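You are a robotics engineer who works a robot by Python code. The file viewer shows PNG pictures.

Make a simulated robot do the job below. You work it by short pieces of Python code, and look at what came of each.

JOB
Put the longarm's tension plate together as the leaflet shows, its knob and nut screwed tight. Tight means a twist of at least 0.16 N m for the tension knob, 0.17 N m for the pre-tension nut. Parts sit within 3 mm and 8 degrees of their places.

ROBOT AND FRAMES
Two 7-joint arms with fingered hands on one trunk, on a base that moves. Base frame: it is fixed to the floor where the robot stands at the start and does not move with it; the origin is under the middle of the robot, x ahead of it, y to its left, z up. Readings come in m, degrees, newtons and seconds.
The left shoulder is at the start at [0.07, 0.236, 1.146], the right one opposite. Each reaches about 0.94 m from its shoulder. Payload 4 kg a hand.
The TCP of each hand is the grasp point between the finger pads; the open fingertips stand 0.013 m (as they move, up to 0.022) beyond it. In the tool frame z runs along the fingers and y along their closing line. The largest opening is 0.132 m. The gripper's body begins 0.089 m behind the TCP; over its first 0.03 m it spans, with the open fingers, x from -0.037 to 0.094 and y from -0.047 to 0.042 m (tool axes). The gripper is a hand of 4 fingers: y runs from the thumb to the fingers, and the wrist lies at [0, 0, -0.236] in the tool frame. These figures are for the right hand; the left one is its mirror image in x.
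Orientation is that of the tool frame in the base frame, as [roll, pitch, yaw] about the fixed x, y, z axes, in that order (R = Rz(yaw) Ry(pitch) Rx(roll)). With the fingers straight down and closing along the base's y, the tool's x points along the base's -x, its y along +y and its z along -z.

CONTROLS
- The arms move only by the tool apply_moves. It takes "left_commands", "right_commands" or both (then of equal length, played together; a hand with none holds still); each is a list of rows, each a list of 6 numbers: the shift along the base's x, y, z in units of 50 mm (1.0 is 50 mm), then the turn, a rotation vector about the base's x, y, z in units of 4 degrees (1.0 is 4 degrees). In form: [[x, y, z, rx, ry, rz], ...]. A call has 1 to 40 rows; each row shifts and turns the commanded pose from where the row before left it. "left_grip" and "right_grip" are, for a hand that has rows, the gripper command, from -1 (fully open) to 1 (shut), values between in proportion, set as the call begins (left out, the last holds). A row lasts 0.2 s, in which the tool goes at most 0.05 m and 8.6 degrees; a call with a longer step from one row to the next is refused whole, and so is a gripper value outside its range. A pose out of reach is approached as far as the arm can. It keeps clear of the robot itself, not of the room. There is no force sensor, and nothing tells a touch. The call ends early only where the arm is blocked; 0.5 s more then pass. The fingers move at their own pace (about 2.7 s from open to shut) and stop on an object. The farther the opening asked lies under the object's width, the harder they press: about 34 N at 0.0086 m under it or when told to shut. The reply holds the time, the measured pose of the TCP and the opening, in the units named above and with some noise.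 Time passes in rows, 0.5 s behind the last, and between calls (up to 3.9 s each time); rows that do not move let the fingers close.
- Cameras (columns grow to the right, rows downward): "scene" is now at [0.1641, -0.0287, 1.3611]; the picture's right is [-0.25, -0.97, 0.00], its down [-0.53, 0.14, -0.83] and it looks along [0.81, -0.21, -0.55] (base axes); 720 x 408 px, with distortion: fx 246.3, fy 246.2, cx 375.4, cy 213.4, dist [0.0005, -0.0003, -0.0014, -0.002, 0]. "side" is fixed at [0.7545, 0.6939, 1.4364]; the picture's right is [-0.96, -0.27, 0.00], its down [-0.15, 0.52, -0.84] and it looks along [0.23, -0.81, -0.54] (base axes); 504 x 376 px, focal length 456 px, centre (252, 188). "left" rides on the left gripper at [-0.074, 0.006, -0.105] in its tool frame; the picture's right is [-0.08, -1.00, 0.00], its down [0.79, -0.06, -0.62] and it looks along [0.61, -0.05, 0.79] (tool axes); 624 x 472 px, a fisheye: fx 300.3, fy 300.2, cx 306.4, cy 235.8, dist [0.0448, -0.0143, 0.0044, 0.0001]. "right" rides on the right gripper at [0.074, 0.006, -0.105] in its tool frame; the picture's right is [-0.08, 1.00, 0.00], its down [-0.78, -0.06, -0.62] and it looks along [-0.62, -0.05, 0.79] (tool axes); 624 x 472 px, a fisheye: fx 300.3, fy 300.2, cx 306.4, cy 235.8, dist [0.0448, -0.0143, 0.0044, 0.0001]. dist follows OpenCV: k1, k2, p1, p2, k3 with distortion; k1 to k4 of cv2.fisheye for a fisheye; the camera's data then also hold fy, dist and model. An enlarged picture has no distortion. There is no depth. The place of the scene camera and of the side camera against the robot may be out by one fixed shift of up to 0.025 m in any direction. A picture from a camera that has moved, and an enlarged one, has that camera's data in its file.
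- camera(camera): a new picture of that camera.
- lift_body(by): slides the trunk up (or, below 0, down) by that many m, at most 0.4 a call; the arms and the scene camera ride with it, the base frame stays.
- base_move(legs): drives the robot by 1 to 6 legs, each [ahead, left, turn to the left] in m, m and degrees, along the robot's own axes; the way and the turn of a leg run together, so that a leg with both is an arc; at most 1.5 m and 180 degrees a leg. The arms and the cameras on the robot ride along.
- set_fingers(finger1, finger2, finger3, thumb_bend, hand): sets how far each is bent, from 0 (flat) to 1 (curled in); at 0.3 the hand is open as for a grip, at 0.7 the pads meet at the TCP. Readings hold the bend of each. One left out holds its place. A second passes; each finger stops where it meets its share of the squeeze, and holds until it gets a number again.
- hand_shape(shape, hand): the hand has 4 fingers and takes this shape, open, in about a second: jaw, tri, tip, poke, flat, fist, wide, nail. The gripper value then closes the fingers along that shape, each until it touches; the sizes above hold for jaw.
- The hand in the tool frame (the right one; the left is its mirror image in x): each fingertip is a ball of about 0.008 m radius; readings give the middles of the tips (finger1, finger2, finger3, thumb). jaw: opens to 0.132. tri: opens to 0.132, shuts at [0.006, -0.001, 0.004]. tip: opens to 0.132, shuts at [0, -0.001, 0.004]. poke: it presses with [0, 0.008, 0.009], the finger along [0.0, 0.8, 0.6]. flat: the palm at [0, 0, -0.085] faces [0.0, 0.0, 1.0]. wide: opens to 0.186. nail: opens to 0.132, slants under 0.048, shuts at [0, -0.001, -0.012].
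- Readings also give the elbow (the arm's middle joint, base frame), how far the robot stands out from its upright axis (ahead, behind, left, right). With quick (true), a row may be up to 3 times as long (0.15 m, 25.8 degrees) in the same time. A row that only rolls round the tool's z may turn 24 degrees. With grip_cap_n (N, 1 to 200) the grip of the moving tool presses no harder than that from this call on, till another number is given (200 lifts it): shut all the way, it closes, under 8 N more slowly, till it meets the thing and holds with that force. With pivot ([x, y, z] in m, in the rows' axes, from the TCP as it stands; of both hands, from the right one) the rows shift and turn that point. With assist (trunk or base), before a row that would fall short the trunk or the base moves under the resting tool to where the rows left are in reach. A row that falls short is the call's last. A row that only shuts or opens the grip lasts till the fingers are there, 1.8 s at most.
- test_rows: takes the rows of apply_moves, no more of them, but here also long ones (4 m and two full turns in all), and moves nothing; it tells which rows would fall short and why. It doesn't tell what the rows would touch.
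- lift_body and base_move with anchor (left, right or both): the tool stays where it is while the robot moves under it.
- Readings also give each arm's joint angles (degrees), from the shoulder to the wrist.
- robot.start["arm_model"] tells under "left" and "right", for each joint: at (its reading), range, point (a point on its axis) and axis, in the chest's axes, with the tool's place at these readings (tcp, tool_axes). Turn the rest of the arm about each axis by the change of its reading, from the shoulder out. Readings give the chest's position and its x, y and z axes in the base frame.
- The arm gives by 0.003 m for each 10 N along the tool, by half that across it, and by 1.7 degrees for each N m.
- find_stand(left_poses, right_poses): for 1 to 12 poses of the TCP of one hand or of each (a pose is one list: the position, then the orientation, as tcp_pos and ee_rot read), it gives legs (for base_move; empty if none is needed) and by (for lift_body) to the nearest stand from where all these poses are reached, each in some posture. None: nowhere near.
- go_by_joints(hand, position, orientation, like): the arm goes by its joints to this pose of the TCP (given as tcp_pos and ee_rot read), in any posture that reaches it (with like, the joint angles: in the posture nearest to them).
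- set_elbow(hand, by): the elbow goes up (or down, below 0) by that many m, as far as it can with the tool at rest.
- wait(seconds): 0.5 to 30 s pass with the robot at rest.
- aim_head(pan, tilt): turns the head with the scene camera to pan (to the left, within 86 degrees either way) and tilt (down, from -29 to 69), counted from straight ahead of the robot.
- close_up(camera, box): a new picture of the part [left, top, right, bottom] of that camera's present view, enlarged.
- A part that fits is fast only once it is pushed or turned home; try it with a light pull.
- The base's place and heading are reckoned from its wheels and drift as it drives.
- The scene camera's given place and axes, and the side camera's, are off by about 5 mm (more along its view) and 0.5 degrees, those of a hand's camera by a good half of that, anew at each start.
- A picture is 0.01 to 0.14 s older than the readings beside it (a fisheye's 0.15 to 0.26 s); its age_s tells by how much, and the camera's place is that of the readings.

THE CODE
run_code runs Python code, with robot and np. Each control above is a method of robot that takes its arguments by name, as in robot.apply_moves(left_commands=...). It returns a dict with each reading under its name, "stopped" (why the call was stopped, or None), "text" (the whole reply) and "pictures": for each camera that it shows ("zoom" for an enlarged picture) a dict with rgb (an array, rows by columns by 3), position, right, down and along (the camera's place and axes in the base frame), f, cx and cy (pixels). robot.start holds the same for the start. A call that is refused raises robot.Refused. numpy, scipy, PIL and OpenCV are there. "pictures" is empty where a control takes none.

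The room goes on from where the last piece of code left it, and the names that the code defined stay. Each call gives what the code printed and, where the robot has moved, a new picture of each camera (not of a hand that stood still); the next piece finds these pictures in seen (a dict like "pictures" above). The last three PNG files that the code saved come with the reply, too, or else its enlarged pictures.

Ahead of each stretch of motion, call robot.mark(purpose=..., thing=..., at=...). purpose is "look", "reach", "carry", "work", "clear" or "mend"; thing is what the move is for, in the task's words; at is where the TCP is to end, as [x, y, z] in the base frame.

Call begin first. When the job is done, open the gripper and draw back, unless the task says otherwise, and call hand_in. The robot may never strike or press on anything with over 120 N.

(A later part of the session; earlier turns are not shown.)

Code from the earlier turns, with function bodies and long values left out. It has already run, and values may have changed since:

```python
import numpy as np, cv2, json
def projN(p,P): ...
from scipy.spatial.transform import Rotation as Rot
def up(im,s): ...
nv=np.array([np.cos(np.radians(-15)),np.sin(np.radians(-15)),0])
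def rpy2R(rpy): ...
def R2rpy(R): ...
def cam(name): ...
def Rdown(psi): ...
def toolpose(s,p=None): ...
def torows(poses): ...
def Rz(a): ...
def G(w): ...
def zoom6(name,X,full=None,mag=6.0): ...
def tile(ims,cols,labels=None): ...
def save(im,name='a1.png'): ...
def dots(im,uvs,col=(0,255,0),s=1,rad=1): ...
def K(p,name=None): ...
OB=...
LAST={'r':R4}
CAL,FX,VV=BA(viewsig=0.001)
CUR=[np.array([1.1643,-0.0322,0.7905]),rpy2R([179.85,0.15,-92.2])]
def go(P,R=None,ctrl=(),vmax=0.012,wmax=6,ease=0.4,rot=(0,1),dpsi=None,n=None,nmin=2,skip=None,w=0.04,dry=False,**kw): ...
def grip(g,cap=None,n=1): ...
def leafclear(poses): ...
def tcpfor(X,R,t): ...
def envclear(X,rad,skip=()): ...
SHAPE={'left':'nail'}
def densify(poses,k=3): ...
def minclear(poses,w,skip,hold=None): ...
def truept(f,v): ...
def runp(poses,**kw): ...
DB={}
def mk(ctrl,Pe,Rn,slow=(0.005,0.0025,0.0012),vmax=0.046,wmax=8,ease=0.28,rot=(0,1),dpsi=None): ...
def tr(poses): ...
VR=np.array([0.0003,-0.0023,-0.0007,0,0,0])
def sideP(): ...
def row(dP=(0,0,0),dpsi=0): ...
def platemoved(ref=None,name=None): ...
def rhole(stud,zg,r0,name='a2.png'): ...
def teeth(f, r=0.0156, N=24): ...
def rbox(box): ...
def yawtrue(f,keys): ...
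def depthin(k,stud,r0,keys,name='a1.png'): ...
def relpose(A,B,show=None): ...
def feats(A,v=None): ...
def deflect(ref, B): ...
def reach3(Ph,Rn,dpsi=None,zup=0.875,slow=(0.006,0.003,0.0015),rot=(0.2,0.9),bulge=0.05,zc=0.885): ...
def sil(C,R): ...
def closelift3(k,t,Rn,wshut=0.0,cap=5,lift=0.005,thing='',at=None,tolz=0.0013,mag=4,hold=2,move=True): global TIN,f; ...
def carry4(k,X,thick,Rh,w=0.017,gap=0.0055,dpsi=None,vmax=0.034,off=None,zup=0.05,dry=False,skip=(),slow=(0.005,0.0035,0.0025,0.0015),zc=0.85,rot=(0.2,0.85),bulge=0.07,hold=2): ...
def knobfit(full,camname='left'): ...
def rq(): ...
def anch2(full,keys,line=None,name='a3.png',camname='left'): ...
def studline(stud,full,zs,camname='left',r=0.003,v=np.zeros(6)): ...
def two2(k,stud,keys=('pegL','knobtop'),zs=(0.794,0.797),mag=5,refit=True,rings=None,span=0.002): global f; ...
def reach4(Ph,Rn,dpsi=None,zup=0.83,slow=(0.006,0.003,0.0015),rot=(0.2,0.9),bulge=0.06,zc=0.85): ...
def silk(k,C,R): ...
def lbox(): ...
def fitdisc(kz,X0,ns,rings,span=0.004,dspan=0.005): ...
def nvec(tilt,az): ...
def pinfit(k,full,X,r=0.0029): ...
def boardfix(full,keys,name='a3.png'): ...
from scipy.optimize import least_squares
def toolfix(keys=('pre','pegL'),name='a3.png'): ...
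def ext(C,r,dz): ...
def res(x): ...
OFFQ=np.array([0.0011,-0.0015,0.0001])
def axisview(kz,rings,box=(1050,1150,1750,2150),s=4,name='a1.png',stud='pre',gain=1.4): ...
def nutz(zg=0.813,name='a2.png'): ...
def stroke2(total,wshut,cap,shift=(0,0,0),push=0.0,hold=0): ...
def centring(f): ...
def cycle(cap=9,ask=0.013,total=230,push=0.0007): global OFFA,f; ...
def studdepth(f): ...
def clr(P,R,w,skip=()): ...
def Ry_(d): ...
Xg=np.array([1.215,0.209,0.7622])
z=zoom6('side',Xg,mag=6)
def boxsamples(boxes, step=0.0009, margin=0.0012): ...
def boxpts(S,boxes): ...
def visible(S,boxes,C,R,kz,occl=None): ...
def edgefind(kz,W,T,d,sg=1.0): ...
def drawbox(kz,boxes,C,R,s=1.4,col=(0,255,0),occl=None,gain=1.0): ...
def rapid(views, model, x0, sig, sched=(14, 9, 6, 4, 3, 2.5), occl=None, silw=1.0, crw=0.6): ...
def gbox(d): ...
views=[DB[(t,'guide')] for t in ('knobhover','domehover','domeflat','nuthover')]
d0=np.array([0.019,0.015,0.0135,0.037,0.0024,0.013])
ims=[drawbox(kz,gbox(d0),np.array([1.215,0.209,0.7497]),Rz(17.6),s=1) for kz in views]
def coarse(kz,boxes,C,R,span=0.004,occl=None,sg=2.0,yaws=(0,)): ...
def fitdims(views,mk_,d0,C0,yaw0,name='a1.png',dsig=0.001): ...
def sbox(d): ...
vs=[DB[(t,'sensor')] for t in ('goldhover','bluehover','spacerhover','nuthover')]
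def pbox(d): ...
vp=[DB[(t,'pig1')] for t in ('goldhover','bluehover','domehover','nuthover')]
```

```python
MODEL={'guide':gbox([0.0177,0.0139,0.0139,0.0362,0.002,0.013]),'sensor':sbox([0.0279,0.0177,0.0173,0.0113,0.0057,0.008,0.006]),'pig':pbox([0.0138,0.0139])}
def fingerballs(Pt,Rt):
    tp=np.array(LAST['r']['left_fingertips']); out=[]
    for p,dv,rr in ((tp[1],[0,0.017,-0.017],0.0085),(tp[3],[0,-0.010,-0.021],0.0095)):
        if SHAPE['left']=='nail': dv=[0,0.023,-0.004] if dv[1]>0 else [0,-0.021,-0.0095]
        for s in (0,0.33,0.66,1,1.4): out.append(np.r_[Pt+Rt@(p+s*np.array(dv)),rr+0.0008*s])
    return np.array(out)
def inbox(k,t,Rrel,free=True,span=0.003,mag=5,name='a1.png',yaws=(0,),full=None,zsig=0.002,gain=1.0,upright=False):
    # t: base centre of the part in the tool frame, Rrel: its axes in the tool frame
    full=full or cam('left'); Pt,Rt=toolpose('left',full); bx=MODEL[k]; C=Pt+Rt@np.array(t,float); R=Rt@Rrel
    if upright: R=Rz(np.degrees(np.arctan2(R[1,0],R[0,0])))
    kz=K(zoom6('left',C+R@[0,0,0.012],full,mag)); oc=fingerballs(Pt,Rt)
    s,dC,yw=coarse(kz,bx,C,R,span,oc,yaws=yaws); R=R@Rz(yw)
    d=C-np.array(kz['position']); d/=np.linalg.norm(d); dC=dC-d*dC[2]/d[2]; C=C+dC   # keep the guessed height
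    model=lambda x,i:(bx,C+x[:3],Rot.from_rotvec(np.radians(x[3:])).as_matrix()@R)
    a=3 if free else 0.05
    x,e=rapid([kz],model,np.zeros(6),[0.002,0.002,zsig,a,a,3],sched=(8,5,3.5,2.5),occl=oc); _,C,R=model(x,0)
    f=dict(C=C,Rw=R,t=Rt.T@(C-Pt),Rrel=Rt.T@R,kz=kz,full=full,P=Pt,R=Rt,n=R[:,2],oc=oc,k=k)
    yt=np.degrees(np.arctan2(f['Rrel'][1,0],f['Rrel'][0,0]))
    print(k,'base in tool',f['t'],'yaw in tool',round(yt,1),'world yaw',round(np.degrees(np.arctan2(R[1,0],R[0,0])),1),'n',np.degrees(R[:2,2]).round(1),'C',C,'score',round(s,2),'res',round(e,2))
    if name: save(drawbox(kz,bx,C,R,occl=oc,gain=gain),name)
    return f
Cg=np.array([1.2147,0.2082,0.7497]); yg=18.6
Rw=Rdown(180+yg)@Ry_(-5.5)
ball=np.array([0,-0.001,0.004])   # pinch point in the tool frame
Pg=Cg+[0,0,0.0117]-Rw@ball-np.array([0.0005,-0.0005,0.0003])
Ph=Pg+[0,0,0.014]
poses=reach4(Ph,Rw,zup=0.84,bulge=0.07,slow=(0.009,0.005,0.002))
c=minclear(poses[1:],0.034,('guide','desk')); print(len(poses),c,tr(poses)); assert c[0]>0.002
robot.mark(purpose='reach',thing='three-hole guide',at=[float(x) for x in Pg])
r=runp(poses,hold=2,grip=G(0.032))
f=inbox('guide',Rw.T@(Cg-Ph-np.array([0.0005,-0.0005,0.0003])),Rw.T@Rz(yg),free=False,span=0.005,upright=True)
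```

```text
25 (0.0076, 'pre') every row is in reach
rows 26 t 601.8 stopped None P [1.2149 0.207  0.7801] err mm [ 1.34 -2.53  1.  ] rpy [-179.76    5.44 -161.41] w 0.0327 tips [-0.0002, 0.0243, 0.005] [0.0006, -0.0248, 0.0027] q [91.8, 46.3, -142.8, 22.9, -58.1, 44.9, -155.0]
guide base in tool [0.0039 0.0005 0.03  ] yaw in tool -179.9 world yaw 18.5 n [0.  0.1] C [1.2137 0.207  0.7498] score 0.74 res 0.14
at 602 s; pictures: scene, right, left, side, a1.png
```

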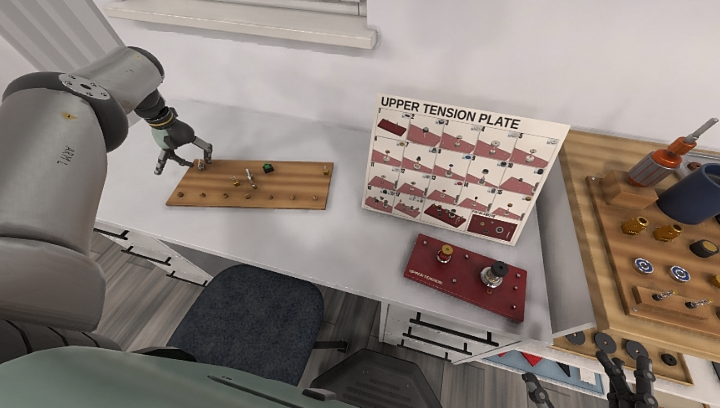

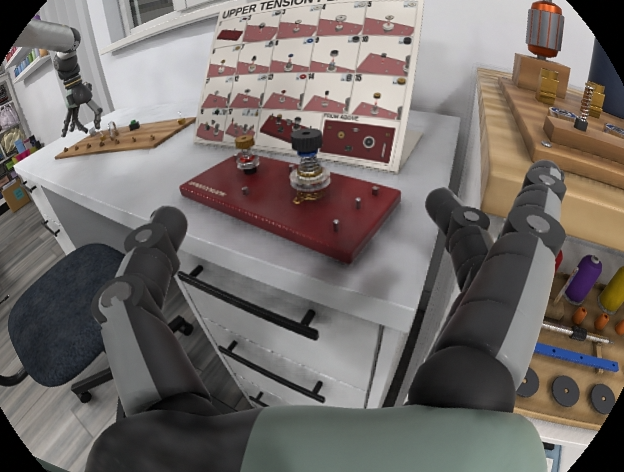

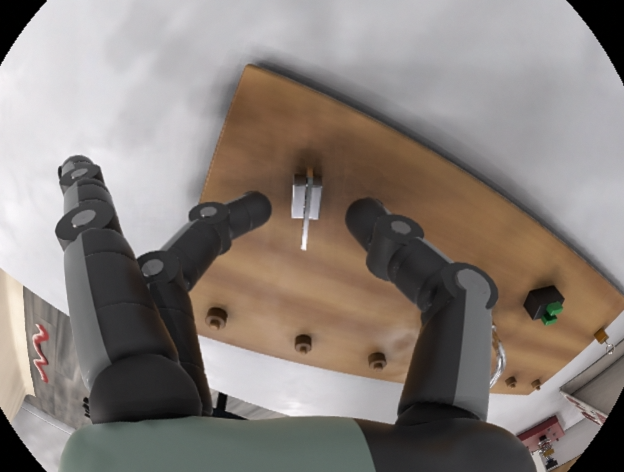

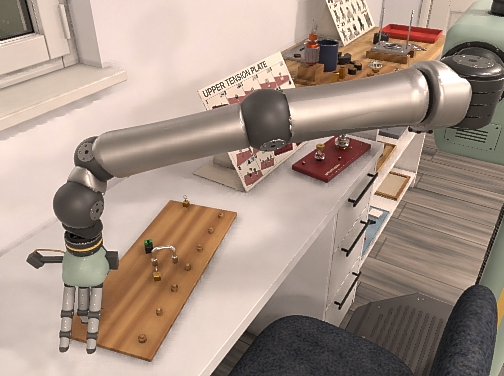

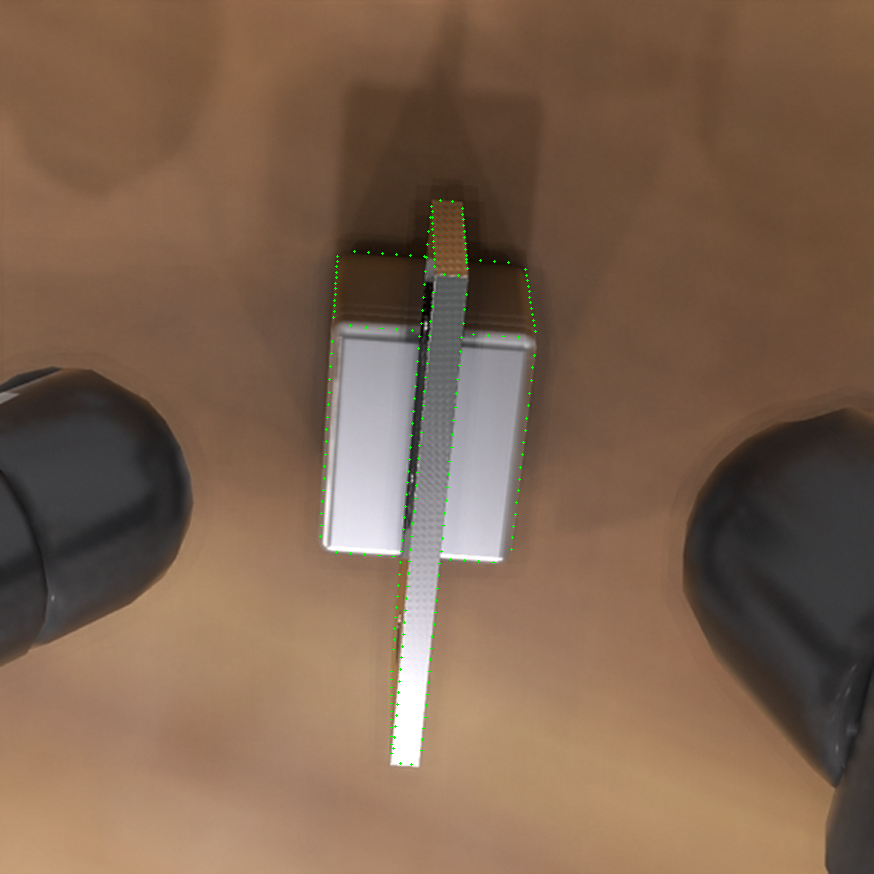

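```python
def graspbox(f,h,Rn,ball=np.array([0,-0.001,0.004])): return CUR[0]+f['R']@f['t']+[0,0,h]-Rn@ball
Pm=graspbox(f,0.0117,Rw); Pn=Pg+0.6*(Pm-Pg); Pn[2]=0.5*(Pm[2]+Pg[2]); print((Pm-Pg)*1e3)
r=go(Pn,ctrl=[np.r_[Pn[:2],CUR[0][2]-0.004]],vmax=0.005,hold=1,grip=G(0.022))
f=inbox('guide',Rw.T@np.array([0,0,-0.0117])+ball,f['Rrel'],free=False,upright=True)
print('to grasp',((graspbox(f,0.0117,Rw)-CUR[0])*1e3).round(1),r['left_fingertips'])
z2=zoom6('side',f['C'],mag=6); save(up(z2['rgb'],2),'a2.png')
z2=zoom6('scene',f['C'],mag=10); save(z2['rgb'],'a3.png')
```

```text
[-1.8214  0.8664 -0.5961]
rows 6 t 603.3 stopped None P [1.212  0.2063 0.7652] err mm [-0.43 -3.71  0.43] rpy [-179.8     5.32 -161.47] w 0.0227 tips [0.0012, 0.0188, 0.0049] [0.0007, -0.0209, 0.0032] q [89.8, 46.2, -142.3, 22.5, -56.2, 45.0, -153.7]
guide base in tool [ 0.0016 -0.0003  0.0168] yaw in tool -179.8 world yaw 18.4 n [ 0. -0.] C [1.212  0.206  0.7484] score 0.74 res 0.14
to grasp [-0.6  0.4 -1.2] [[-0.0237, 0.1027, -0.0124], [0.0012, 0.0188, 0.0049], [0.023, 0.1005, -0.0096], [0.0007, -0.0209, 0.0032]]
at 603 s; pictures: scene, left, side, a1.png, a2.png, a3.png
```

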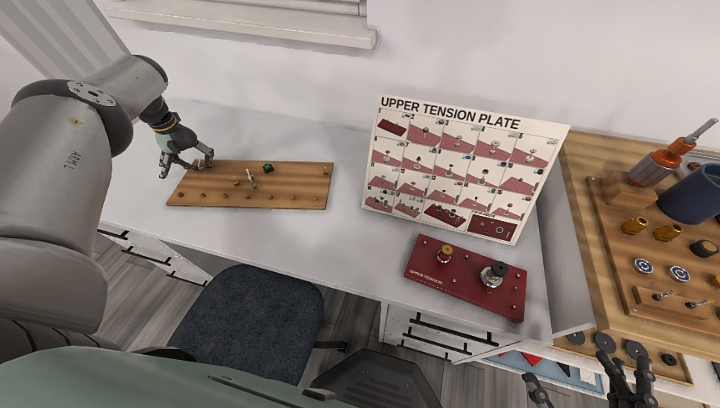

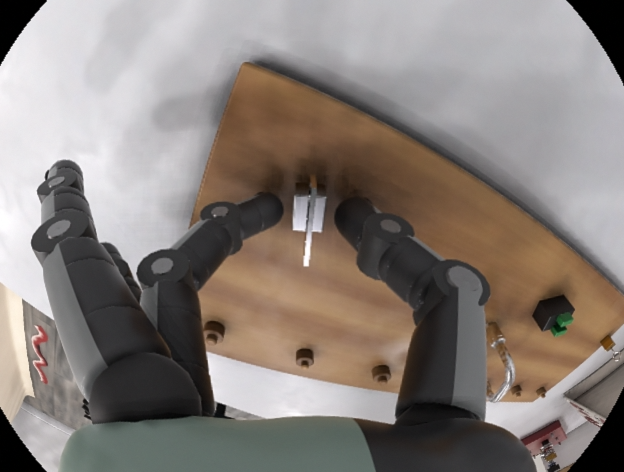

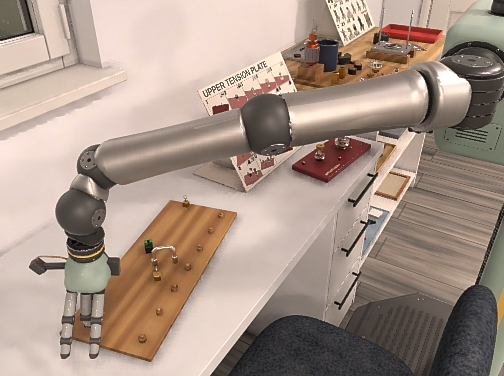

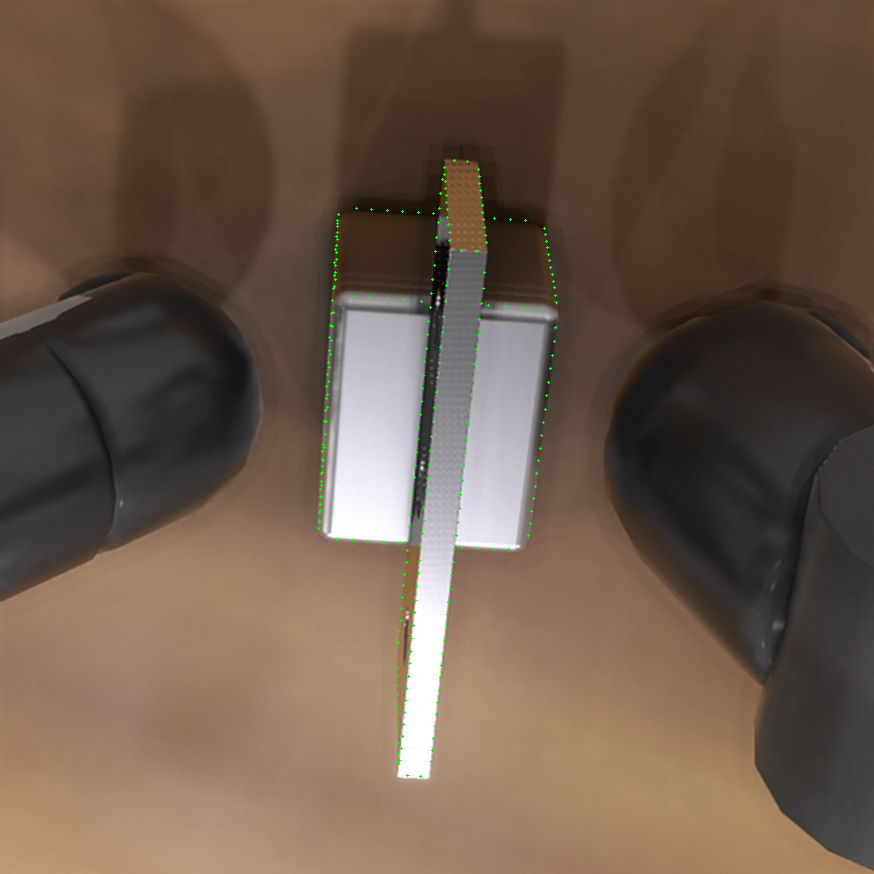

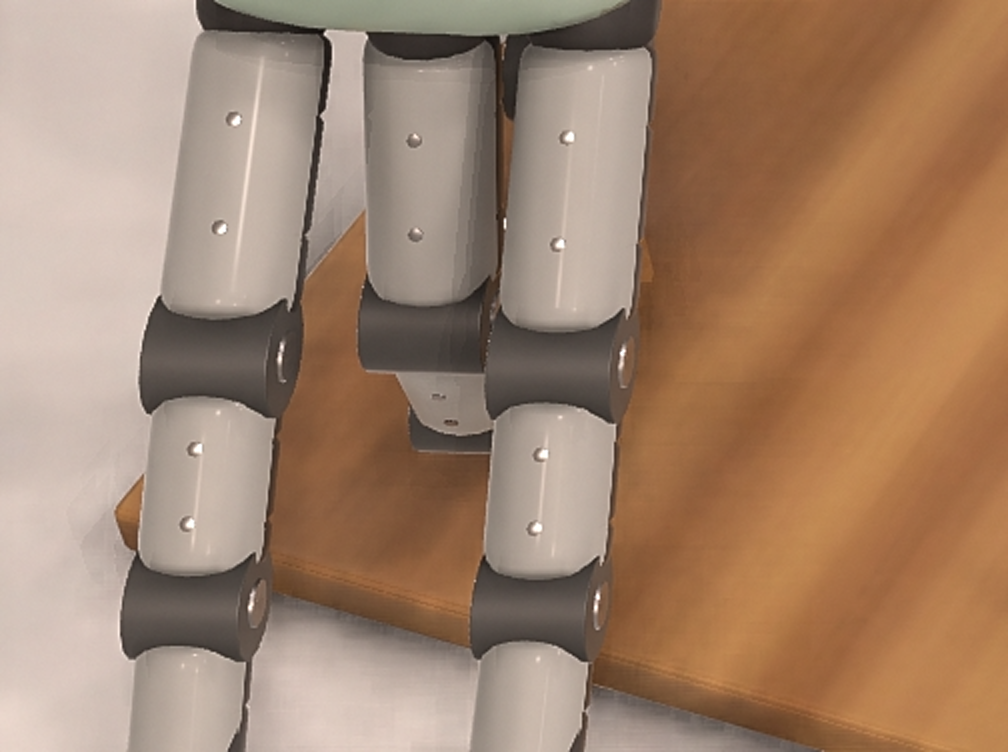

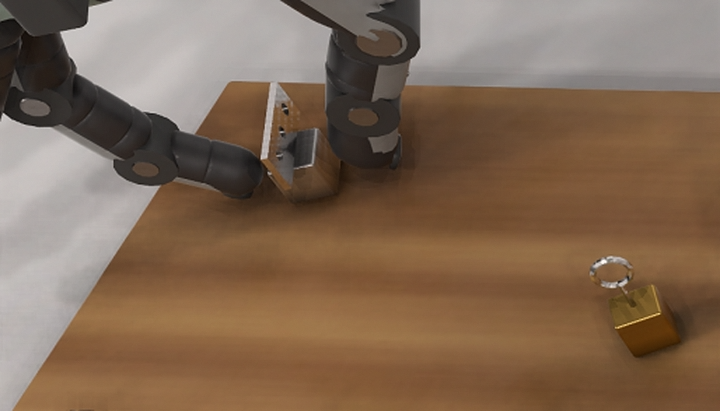

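```python
r=go(graspbox(f,0.0115,Rw),nmin=1,hold=0)
r=grip(G(0.003),cap=9,n=2); print(r['left_fingertips'])
f=inbox('guide',Rw.T@np.array([0,0,-0.0115])+ball,f['Rrel'],name='a3.png'); t1=f['t']
robot.mark(purpose='carry',thing='three-hole guide to its peg',at=[float(FX['pegB'][0]),float(FX['pegB'][1]),0.79])
r=go(CUR[0]+[0,0,0.007],nmin=2,hold=1)
f=inbox('guide',f['t'],f['Rrel']); print('moved in hand',((f['t']-t1)*1e3).round(2))
z2=zoom6('scene',f['C'],mag=10); save(z2['rgb'],'a2.png')
```

```text
rows 1 t 603.8 stopped None P [1.2108 0.2099 0.7642] err mm [-0.95 -0.58  0.83] rpy [-179.82    5.38 -161.37] w 0.0227 tips [0.0012, 0.0188, 0.0049] [0.0007, -0.0209, 0.0032] q [89.8, 46.5, -141.9, 22.8, -56.2, 44.6, -153.9]
t 605.1 stopped None w 0.0105 tips [0.0003, 0.0115, 0.0054] [0.0001, -0.0136, 0.0023] [1.2109, 0.2076, 0.7651] [-179.8, 5.3, -161.4]
[[-0.0229, 0.0968, -0.0071], [0.0003, 0.0115, 0.0054], [0.0229, 0.0967, -0.0072], [0.0001, -0.0136, 0.0023]]
guide base in tool [ 0.0013 -0.0008  0.0153] yaw in tool -179.7 world yaw 18.3 n [1.1 1.4] C [1.2114 0.2089 0.7488] score 0.72 res 0.12
rows 3 t 606.2 stopped None P [1.2135 0.2082 0.7719] err mm [ 1.74 -2.26  1.46] rpy [-179.86    5.44 -161.38] w 0.0104 tips [0.0003, 0.0115, 0.0054] [0.0001, -0.0136, 0.0023] q [90.9, 46.6, -142.2, 23.1, -57.1, 44.5, -154.5]
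guide base in tool [ 0.0017 -0.001   0.0157] yaw in tool -179.8 world yaw 18.4 n [0.9 2.5] C [1.2137 0.2072 0.7561] score 0.68 res 0.18
moved in hand [ 0.4  -0.12  0.41]
at 606 s; pictures: scene, left, side, a3.png, a1.png, a2.png
```

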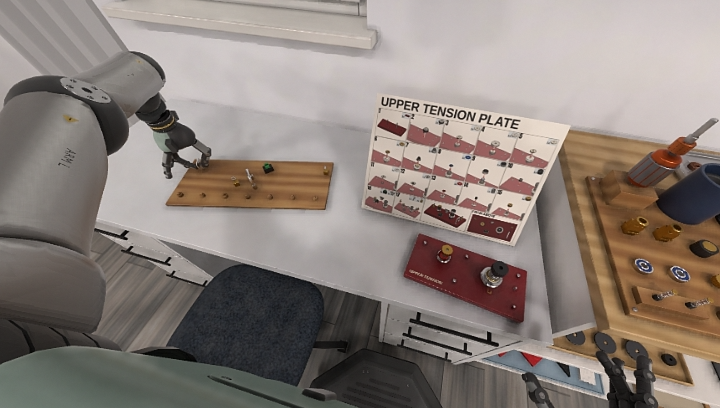

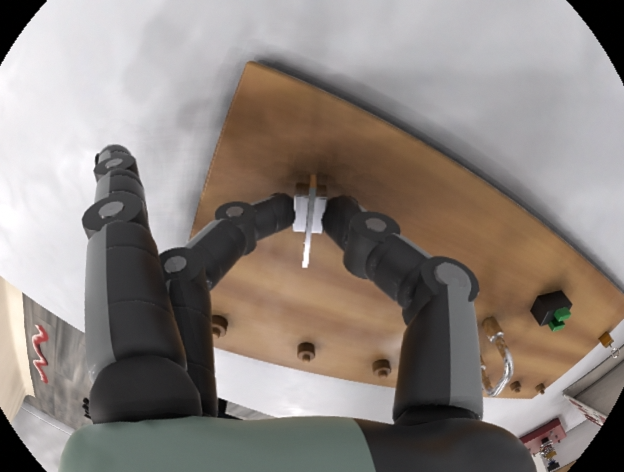

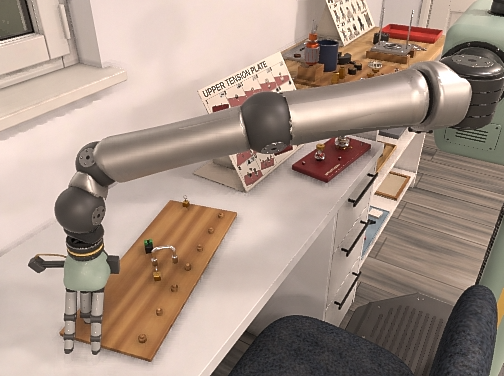

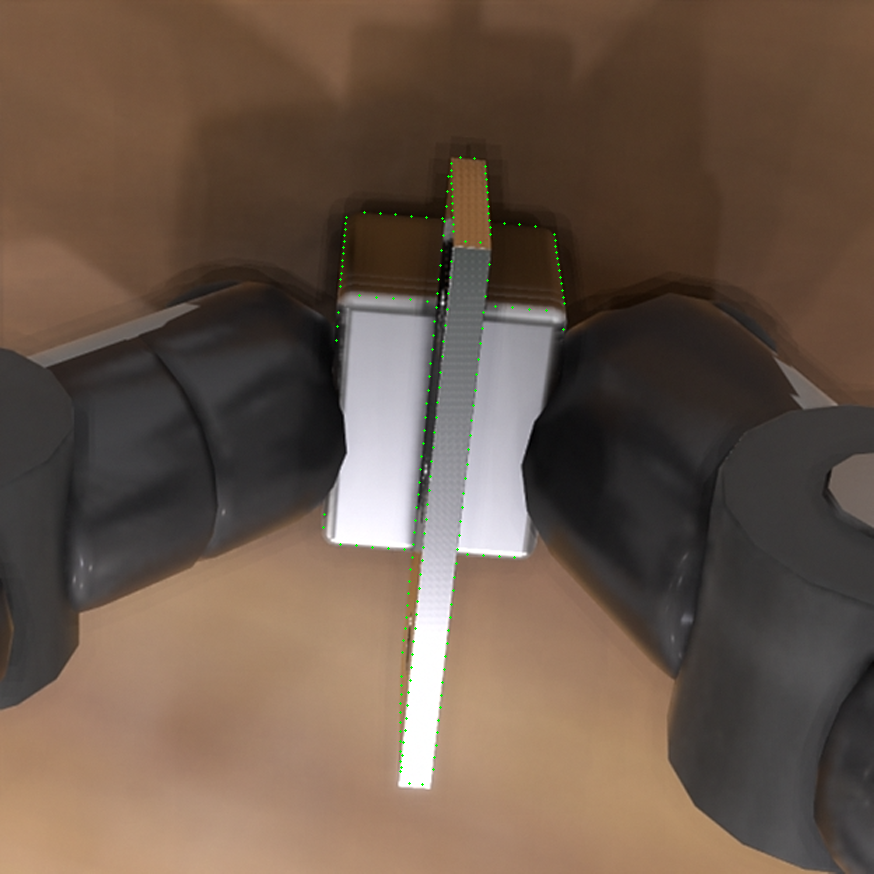

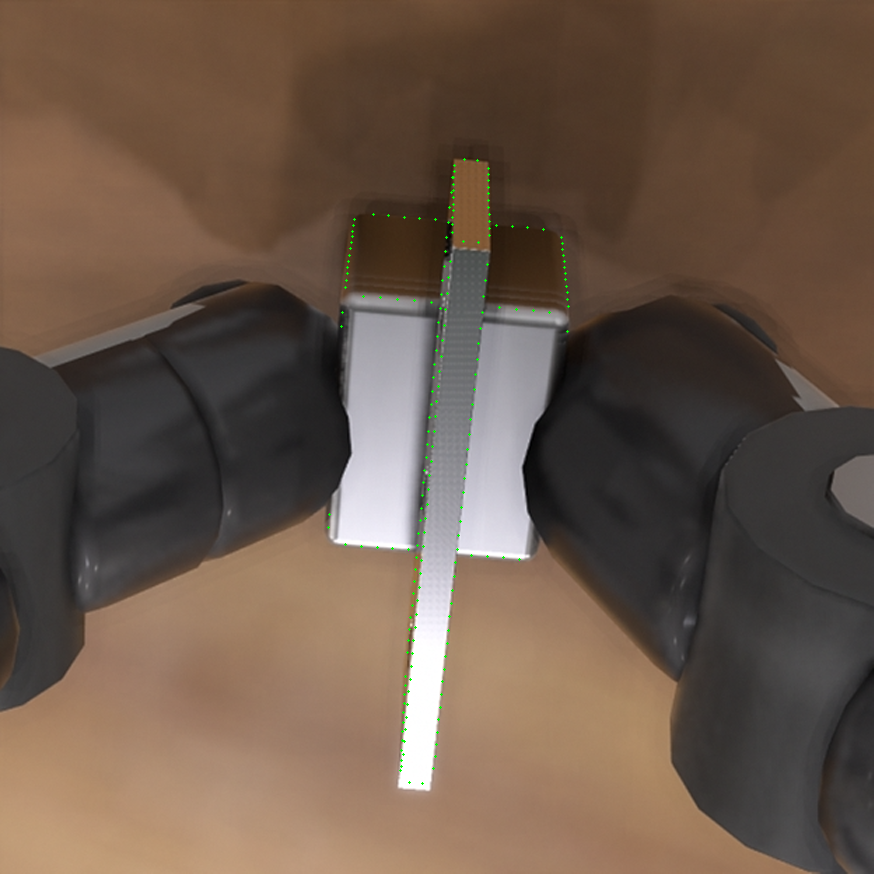

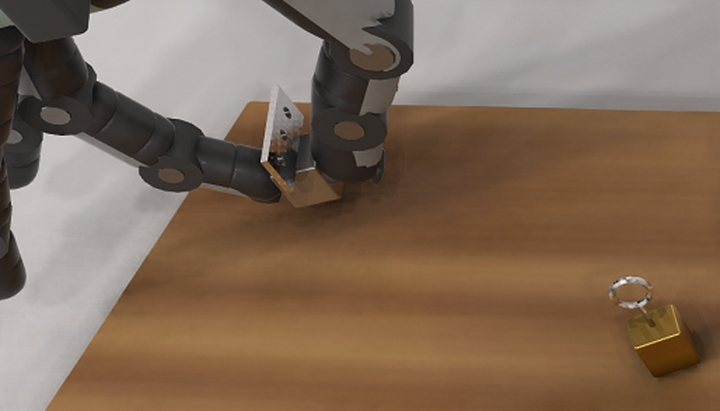

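```python
import inspect
f=inbox('guide',f['t'],f['Rrel'],name='a1.png')
save(up(cam('left')['rgb'],1.6) if True else None,'a2.png')
save(up(cam('right')['rgb'],1.6),'a3.png')
```

```text
guide base in tool [ 0.0018 -0.0011  0.0158] yaw in tool -179.8 world yaw 18.4 n [1.  2.8] C [1.2136 0.2071 0.756 ] score 0.72 res 0.17
at 606 s; pictures: a1.png, a2.png, a3.png
```

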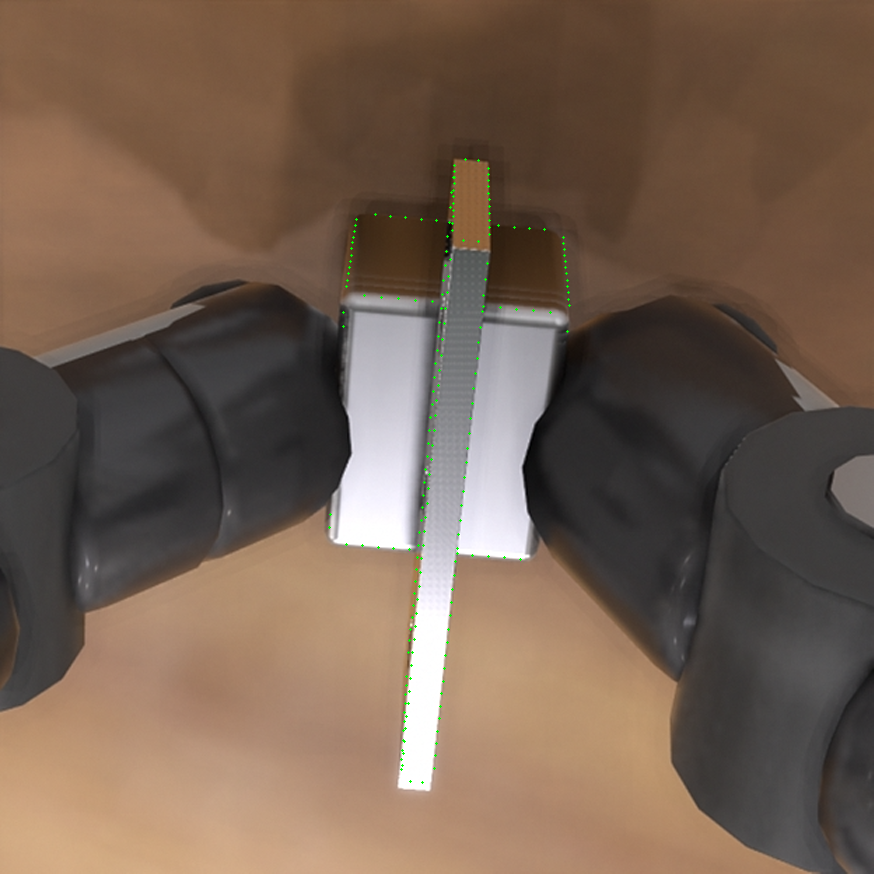

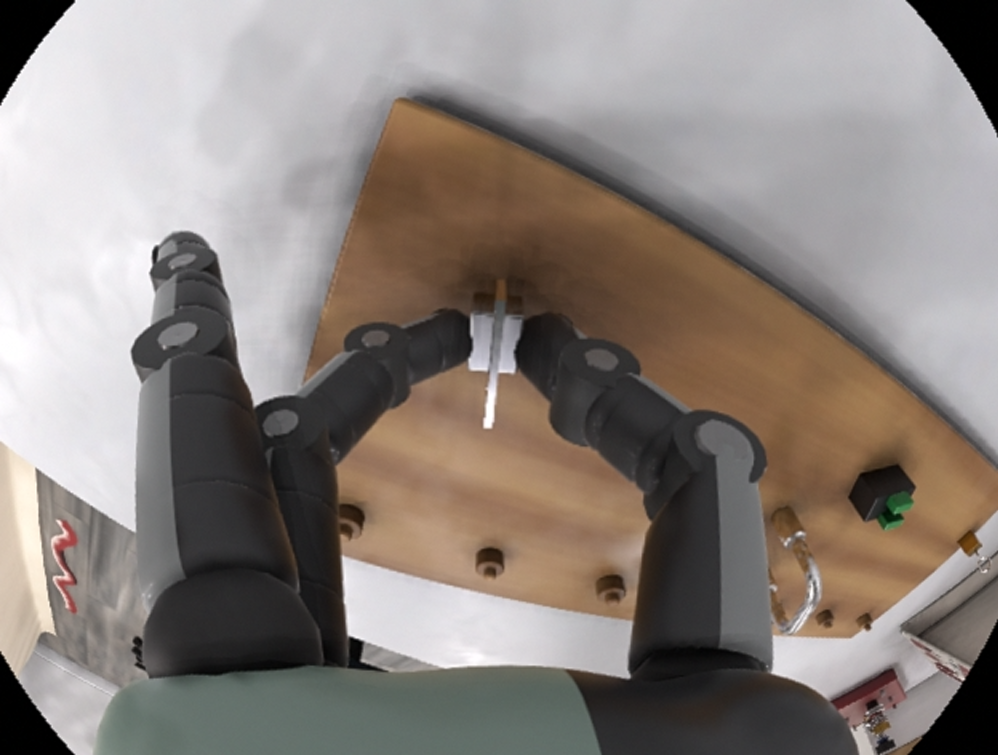

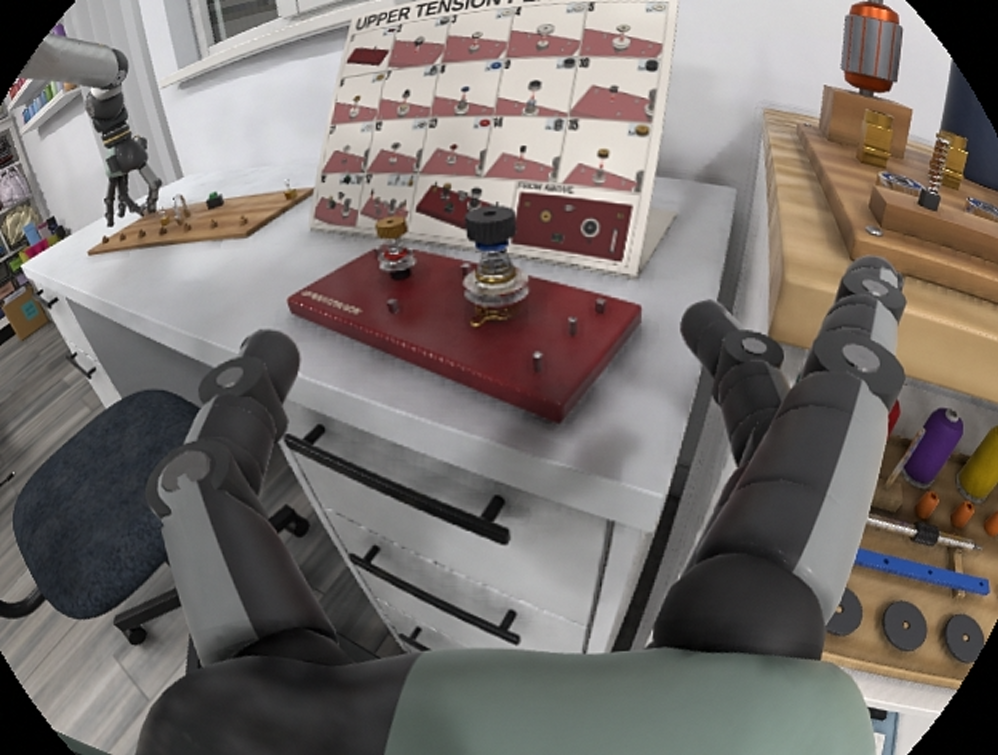

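```python
z=rbox([190,100,270,150]); save(z['rgb'],'a1.png')
z=rbox([255,105,405,170]); save(z['rgb'],'a2.png')
print([k for k in DB.keys()][:80])
```

```text
[('goldhover', 'knob'), ('goldhover', 'spring'), ('goldhover', 'dome'), ('goldhover', 'pig1'), ('goldhover', 'sensor'), ('goldhover', 'dish'), ('goldhover', 'handle'), ('goldgrip', 'knob'), ('goldgrip', 'spring'), ('goldgrip', 'dome'), ('goldgrip', 'pig1'), ('goldgrip', 'dish'), ('goldgrip', 'handle'), ('conehover', 'knob'), ('conehover', 'nut'), ('conehover', 'spring'), ('conehover', 'dome'), ('conehover', 'cone'), ('conehover', 'guide'), ('bluehover', 'knob'), ('bluehover', 'nut'), ('bluehover', 'spring'), ('bluehover', 'pig1'), ('bluehover', 'sensor'), ('bluehover', 'dish'), ('bluehover', 'spacer'), ('bluehover', 'handle'), ('knobhover', 'knob'), ('knobhover', 'nut'), ('knobhover', 'spring'), ('knobhover', 'dome'), ('knobhover', 'pig1'), ('knobhover', 'cone'), ('knobhover', 'guide'), ('knobhover', 'handle'), ('spacerhover', 'sensor'), ('spacerhover', 'dish'), ('spacerhover', 'spacer'), ('spacerhover', 'pig2'), ('spacerhover', 'red'), ('domehover', 'knob'), ('domehover', 'nut'), ('domehover', 'spring'), ('domehover', 'dome'), ('domehover', 'pig1'), ('domehover', 'cone'), ('domehover', 'guide'), ('domehover', 'sensor'), ('domehover', 'dish'), ('domehover', 'handle'), ('domehover', 'red'), ('domeflat', 'knob'), ('domeflat', 'nut'), ('domeflat', 'spring'), ('domeflat', 'dome'), ('domeflat', 'pig1'), ('domeflat', 'cone'), ('domeflat', 'guide'), ('domeflat', 'sensor'), ('domeflat', 'dish'), ('domeflat', 'handle'), 'dishhover', ('nuthover', 'guide'), ('nuthover', 'pig1'), ('nuthover', 'handle'), ('nuthover', 'sensor')]
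at 606 s; pictures: a1.png, a2.png
```

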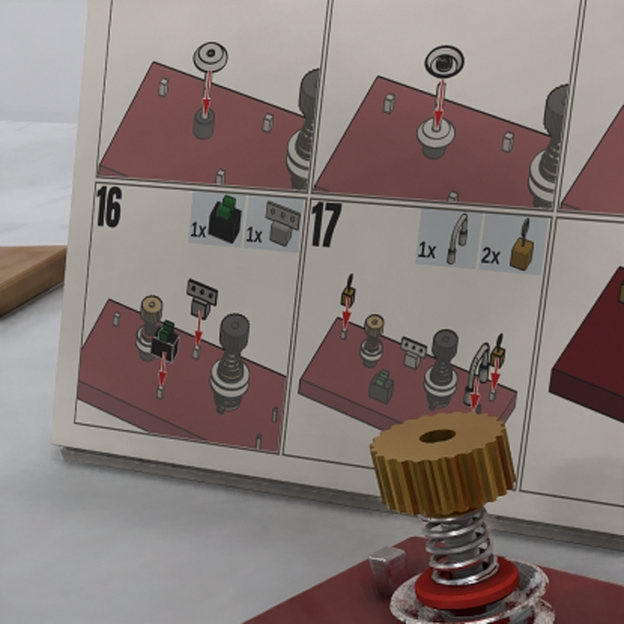

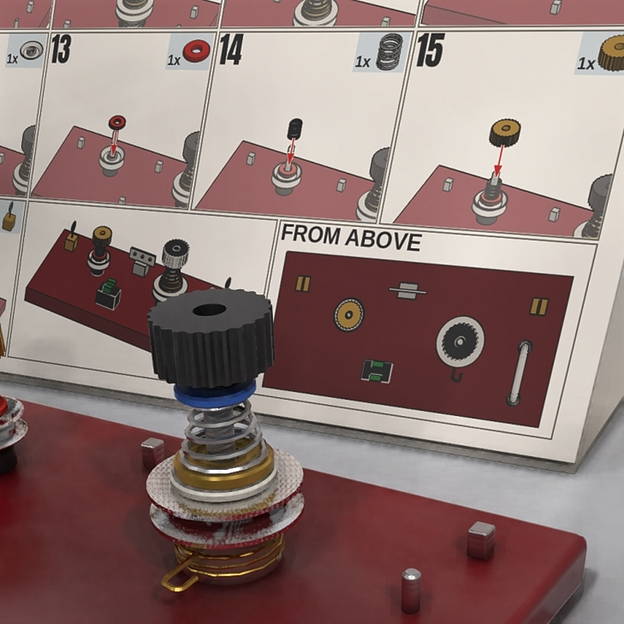

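```python
OB.pop('guide',None)
def partballs(k,t,Rrel):
    out=[]
    for (x,y,z,a,b,c) in MODEL[k]:
        for i in (-1,0,1):
            for j in (-1,1):
                for l in (0,1): out.append([*(np.array(t)+Rrel@[x+i*a/2,y+j*b/2,z+l*c]),0.0005])
    return np.array(out)
def partclear(poses,k,t,Rrel,skip):
    B=partballs(k,t,Rrel); return min((envclear(P+B[:,:3]@R.T,B[:,3],skip) for P,R in densify(poses)),key=lambda c:c[0])
def carry5(k,f,X,yaw,gap=0.006,off=None,zup=0.06,zc=0.865,bulge=0.09,vmax=0.033,slow=(0.006,0.004,0.003,0.0015),w=0.0104,skip=(),dry=True,rot=(0.2,0.85),dpsi=None,Rh=None,hold=2):
    off=OFFQ if off is None else off
    Rh=Rz(yaw)@f['Rrel'].T if Rh is None else Rh
    Pe=tcpfor(np.array(X)+[0,0,gap],Rh,f['t'])-off
    P0=CUR[0]; z0=P0[2]+zup
    m1=P0+(Pe-P0)*0.33-bulge*nv; m1[2]=max(0.845,z0+0.01); m2=P0+(Pe-P0)*0.72-bulge*0.7*nv; m2[2]=zc
    ctrl=[np.r_[P0[:2],z0],np.r_[P0[:2],z0+0.02],m1,m2,np.r_[Pe[:2],zc+0.005],np.r_[Pe[:2],max(zc-0.015,Pe[2]+sum(slow)+0.012)]]
    poses=mk(ctrl,Pe,Rh,slow=slow,vmax=vmax,wmax=7,ease=0.2,rot=rot,dpsi=dpsi)
    c=minclear(poses[2:],w,tuple(skip)); pc=partclear(poses[2:],k,f['t'],f['Rrel'],tuple(skip)); print(len(poses),c,'part',pc,'leaflet',leafclear(poses),tr(poses),'rpy',R2rpy(Rh).round(1),'Pe',Pe)
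    if dry: return poses
    if c[0]<0.002 or pc[0]<0.002: print('NOT RUN'); return None
    return runp(poses,hold=hold)
ps=carry5('guide',f,FX['pegB'],67.5,skip=('pegB',))
Pe,Rh=ps[-1]
for dz in (0,-0.006,-0.014): print(dz,clr(Pe+[0,0,dz],Rh,0.0104,('pegB',)),clr(Pe+[0,0,dz],Rh,0.0104,('pegB','plate')))
print(np.array([p[0] for p in ps]).round(3)[::3])
```

```text
37 (0.0086, 'main') part (0.0129, 'plate') leaflet 0.053 every row is in reach rpy [ 177.8    7.3 -112.6] Pe [ 0.9047 -0.5638  0.7913]
0 ((0.0086, 'main'), np.float64(0.053)) ((0.0086, 'main'), np.float64(0.053))
-0.006 ((0.0061, 'main'), np.float64(0.05)) ((0.0061, 'main'), np.float64(0.05))
-0.014 ((0.0009, 'plate'), np.float64(0.046)) ((0.0038, 'main'), np.float64(0.046))
[[ 1.212  0.21   0.77 ]
 [ 1.206  0.202  0.806]
 [ 1.16   0.131  0.833]
 [ 1.114  0.047  0.843]
 [ 1.072 -0.039  0.848]
 [ 1.033 -0.127  0.852]
 [ 0.998 -0.217  0.855]
 [ 0.967 -0.308  0.857]
 [ 0.94  -0.4    0.857]
 [ 0.917 -0.493  0.851]
 [ 0.905 -0.561  0.825]
 [ 0.905 -0.564  0.8  ]
 [ 0.905 -0.564  0.791]]
at 606 s; pictures: scene, side
```

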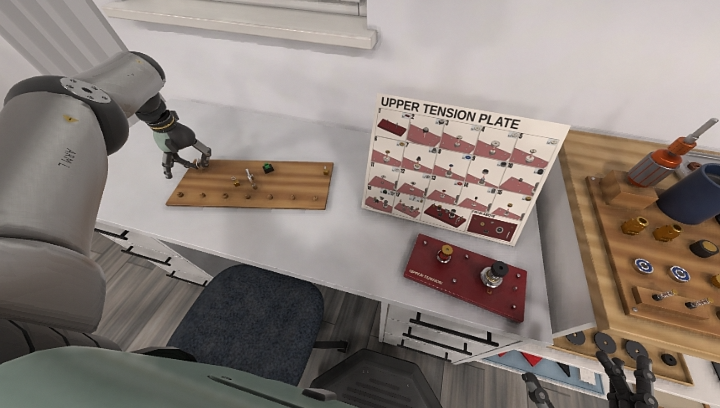

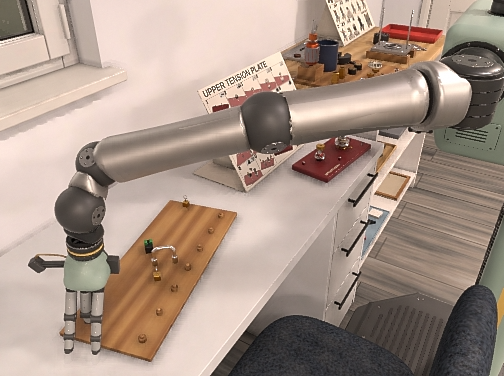

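```python
Rh=rpy2R([178.8,6.5,-112.5])
Pe=tcpfor(FX['pegB']+[0,0,0.006],Rh,f['t'])-OFFQ
robot.mark(purpose='carry',thing='three-hole thread guide to its peg',at=[float(x) for x in Pe-[0,0,0.014]])
r=carry5('guide',f,FX['pegB'],67.5,skip=('pegB',),Rh=Rh,dry=False,hold=3)
f=inbox('guide',f['t'],f['Rrel'],name='a1.png')
save(up(f['full']['rgb'],1.6),'a2.png')
z=rbox([255,125,335,205]); save(z['rgb'],'a3.png')
```

```text
37 (0.0096, 'main') part (0.0126, 'plate') leaflet 0.054 every row is in reach rpy [ 178.8    6.5 -112.5] Pe [ 0.9045 -0.5635  0.7913]
rows 39 t 614.8 stopped None P [ 0.9069 -0.5643  0.7934] err mm [ 2.42 -0.84  2.06] rpy [ 178.88    6.63 -112.46] w 0.0105 tips [0.0003, 0.0115, 0.0054] [0.0001, -0.0136, 0.0023] q [104.9, -17.7, -116.9, 77.7, -68.8, 21.0, -3.4]
guide base in tool [ 0.001  -0.001   0.0147] yaw in tool -179.7 world yaw 67.4 n [-1.1  1.2] C [ 0.9079 -0.5639  0.7786] score 0.74 res 0.15
at 615 s; pictures: scene, right, left, side, a1.png, a2.png, a3.png
```

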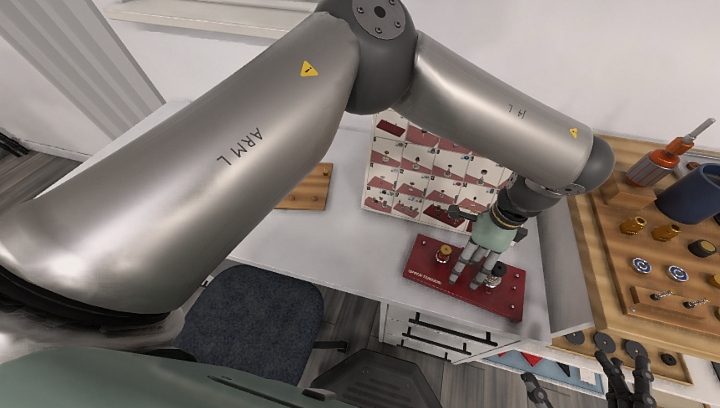

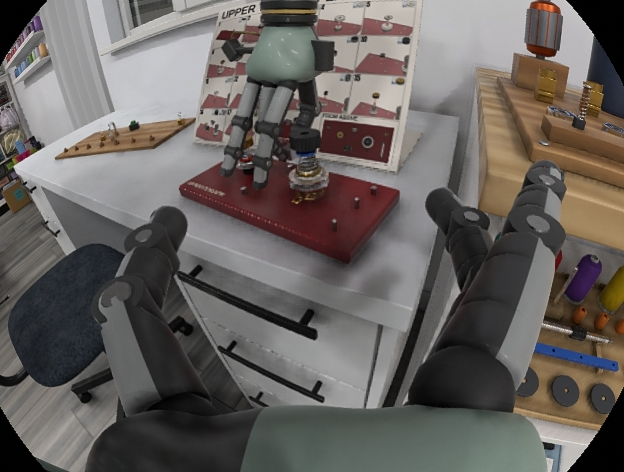

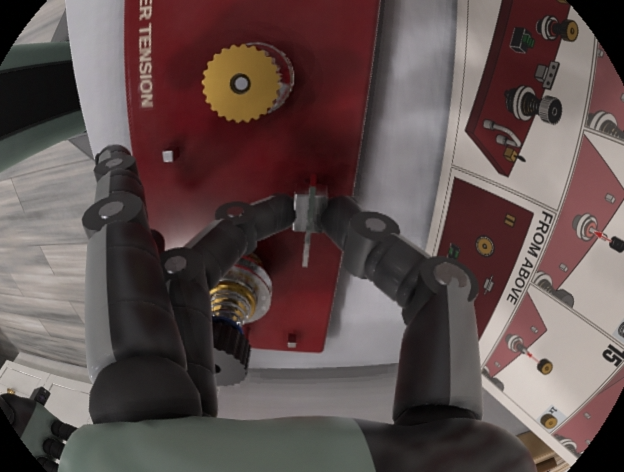

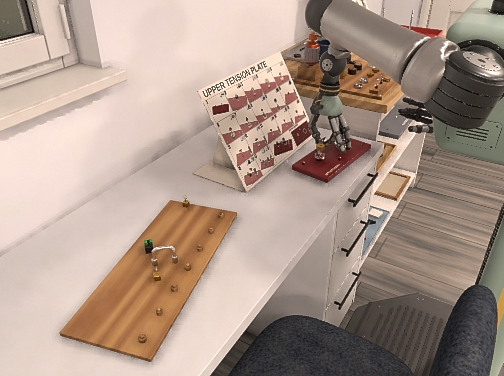

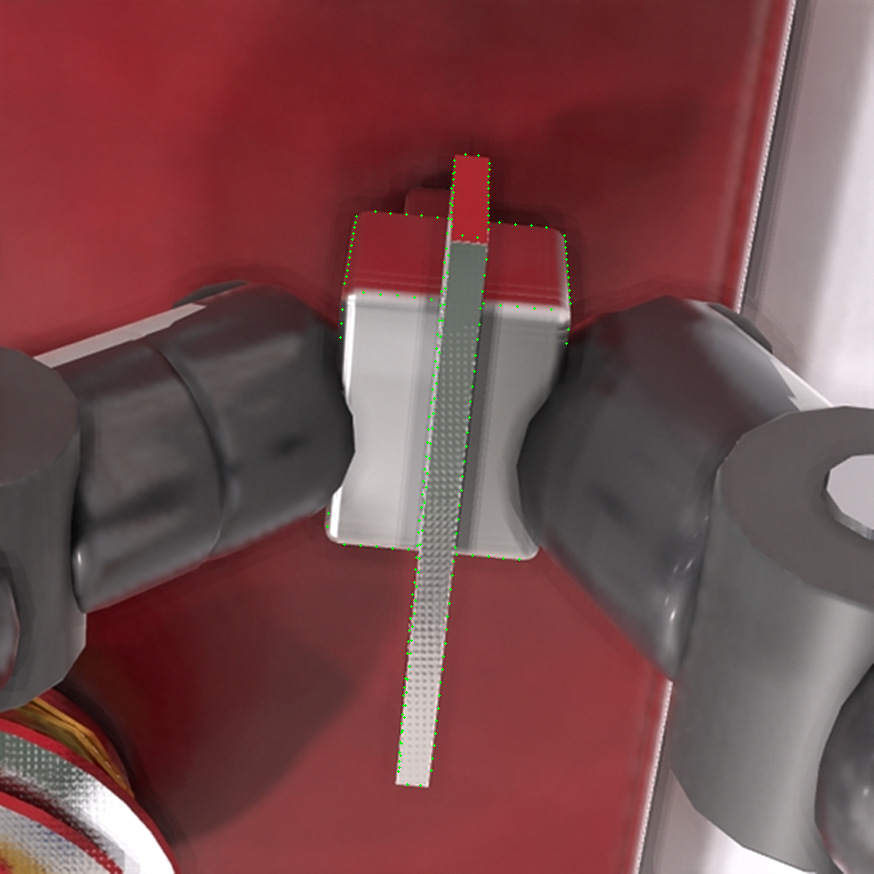

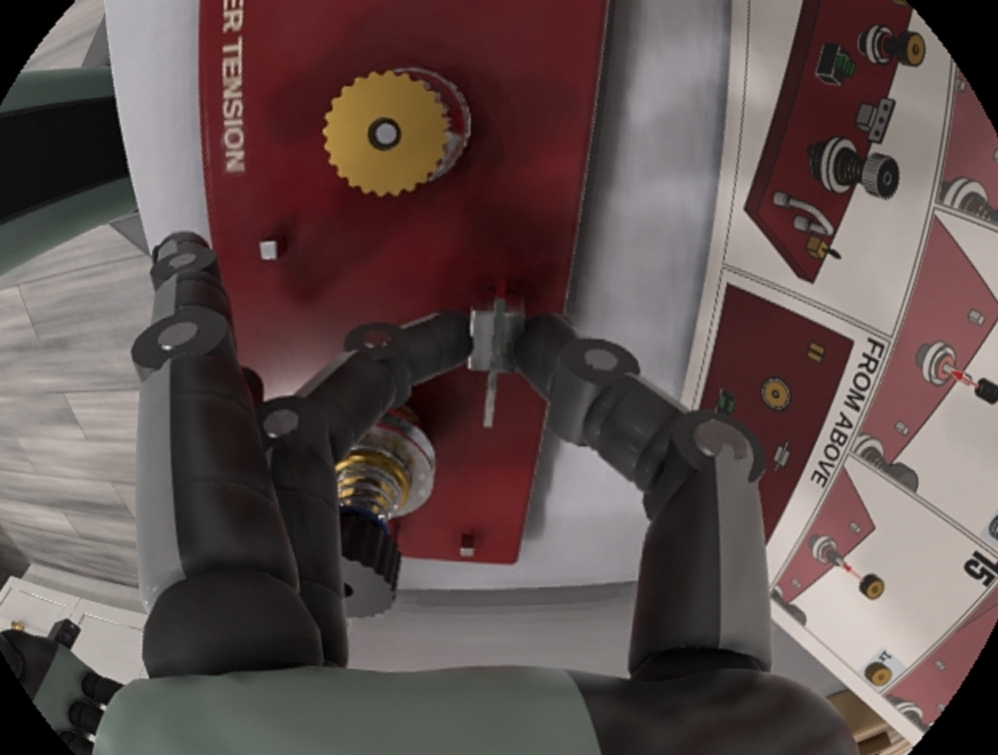

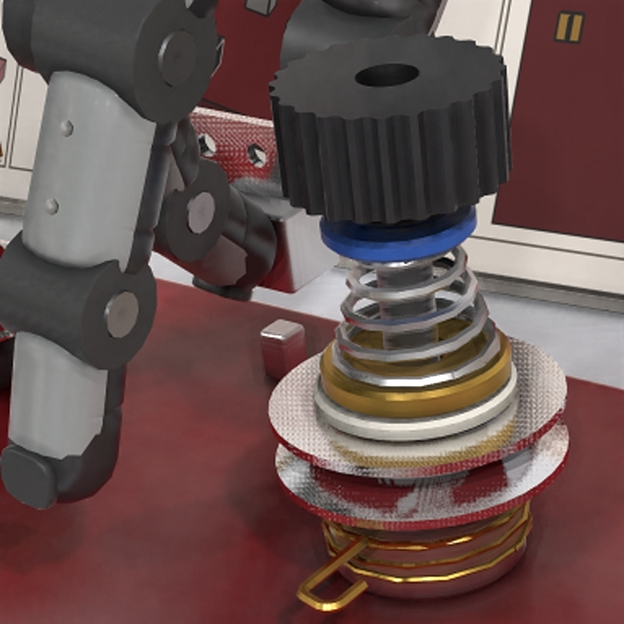

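```python
print(VR)
full=f['full']
v=anch2(full,('pegF','pegR','pre'),None,name='a2.png')
print('true base',truept(f,v),'d mm',((truept(f,v)-FX['pegB'])*1e3).round(2))
```

```text
[ 0.0003 -0.0023 -0.0007  0.      0.      0.    ]
anchor [-1.69 -2.78  0.62] [-0.02  0.   -0.02] res [0.4 0.4 0.2]
true base [ 0.9062 -0.5667  0.7793] d mm [-0.14 -1.49  9.8 ]
at 615 s; pictures: a2.png
```

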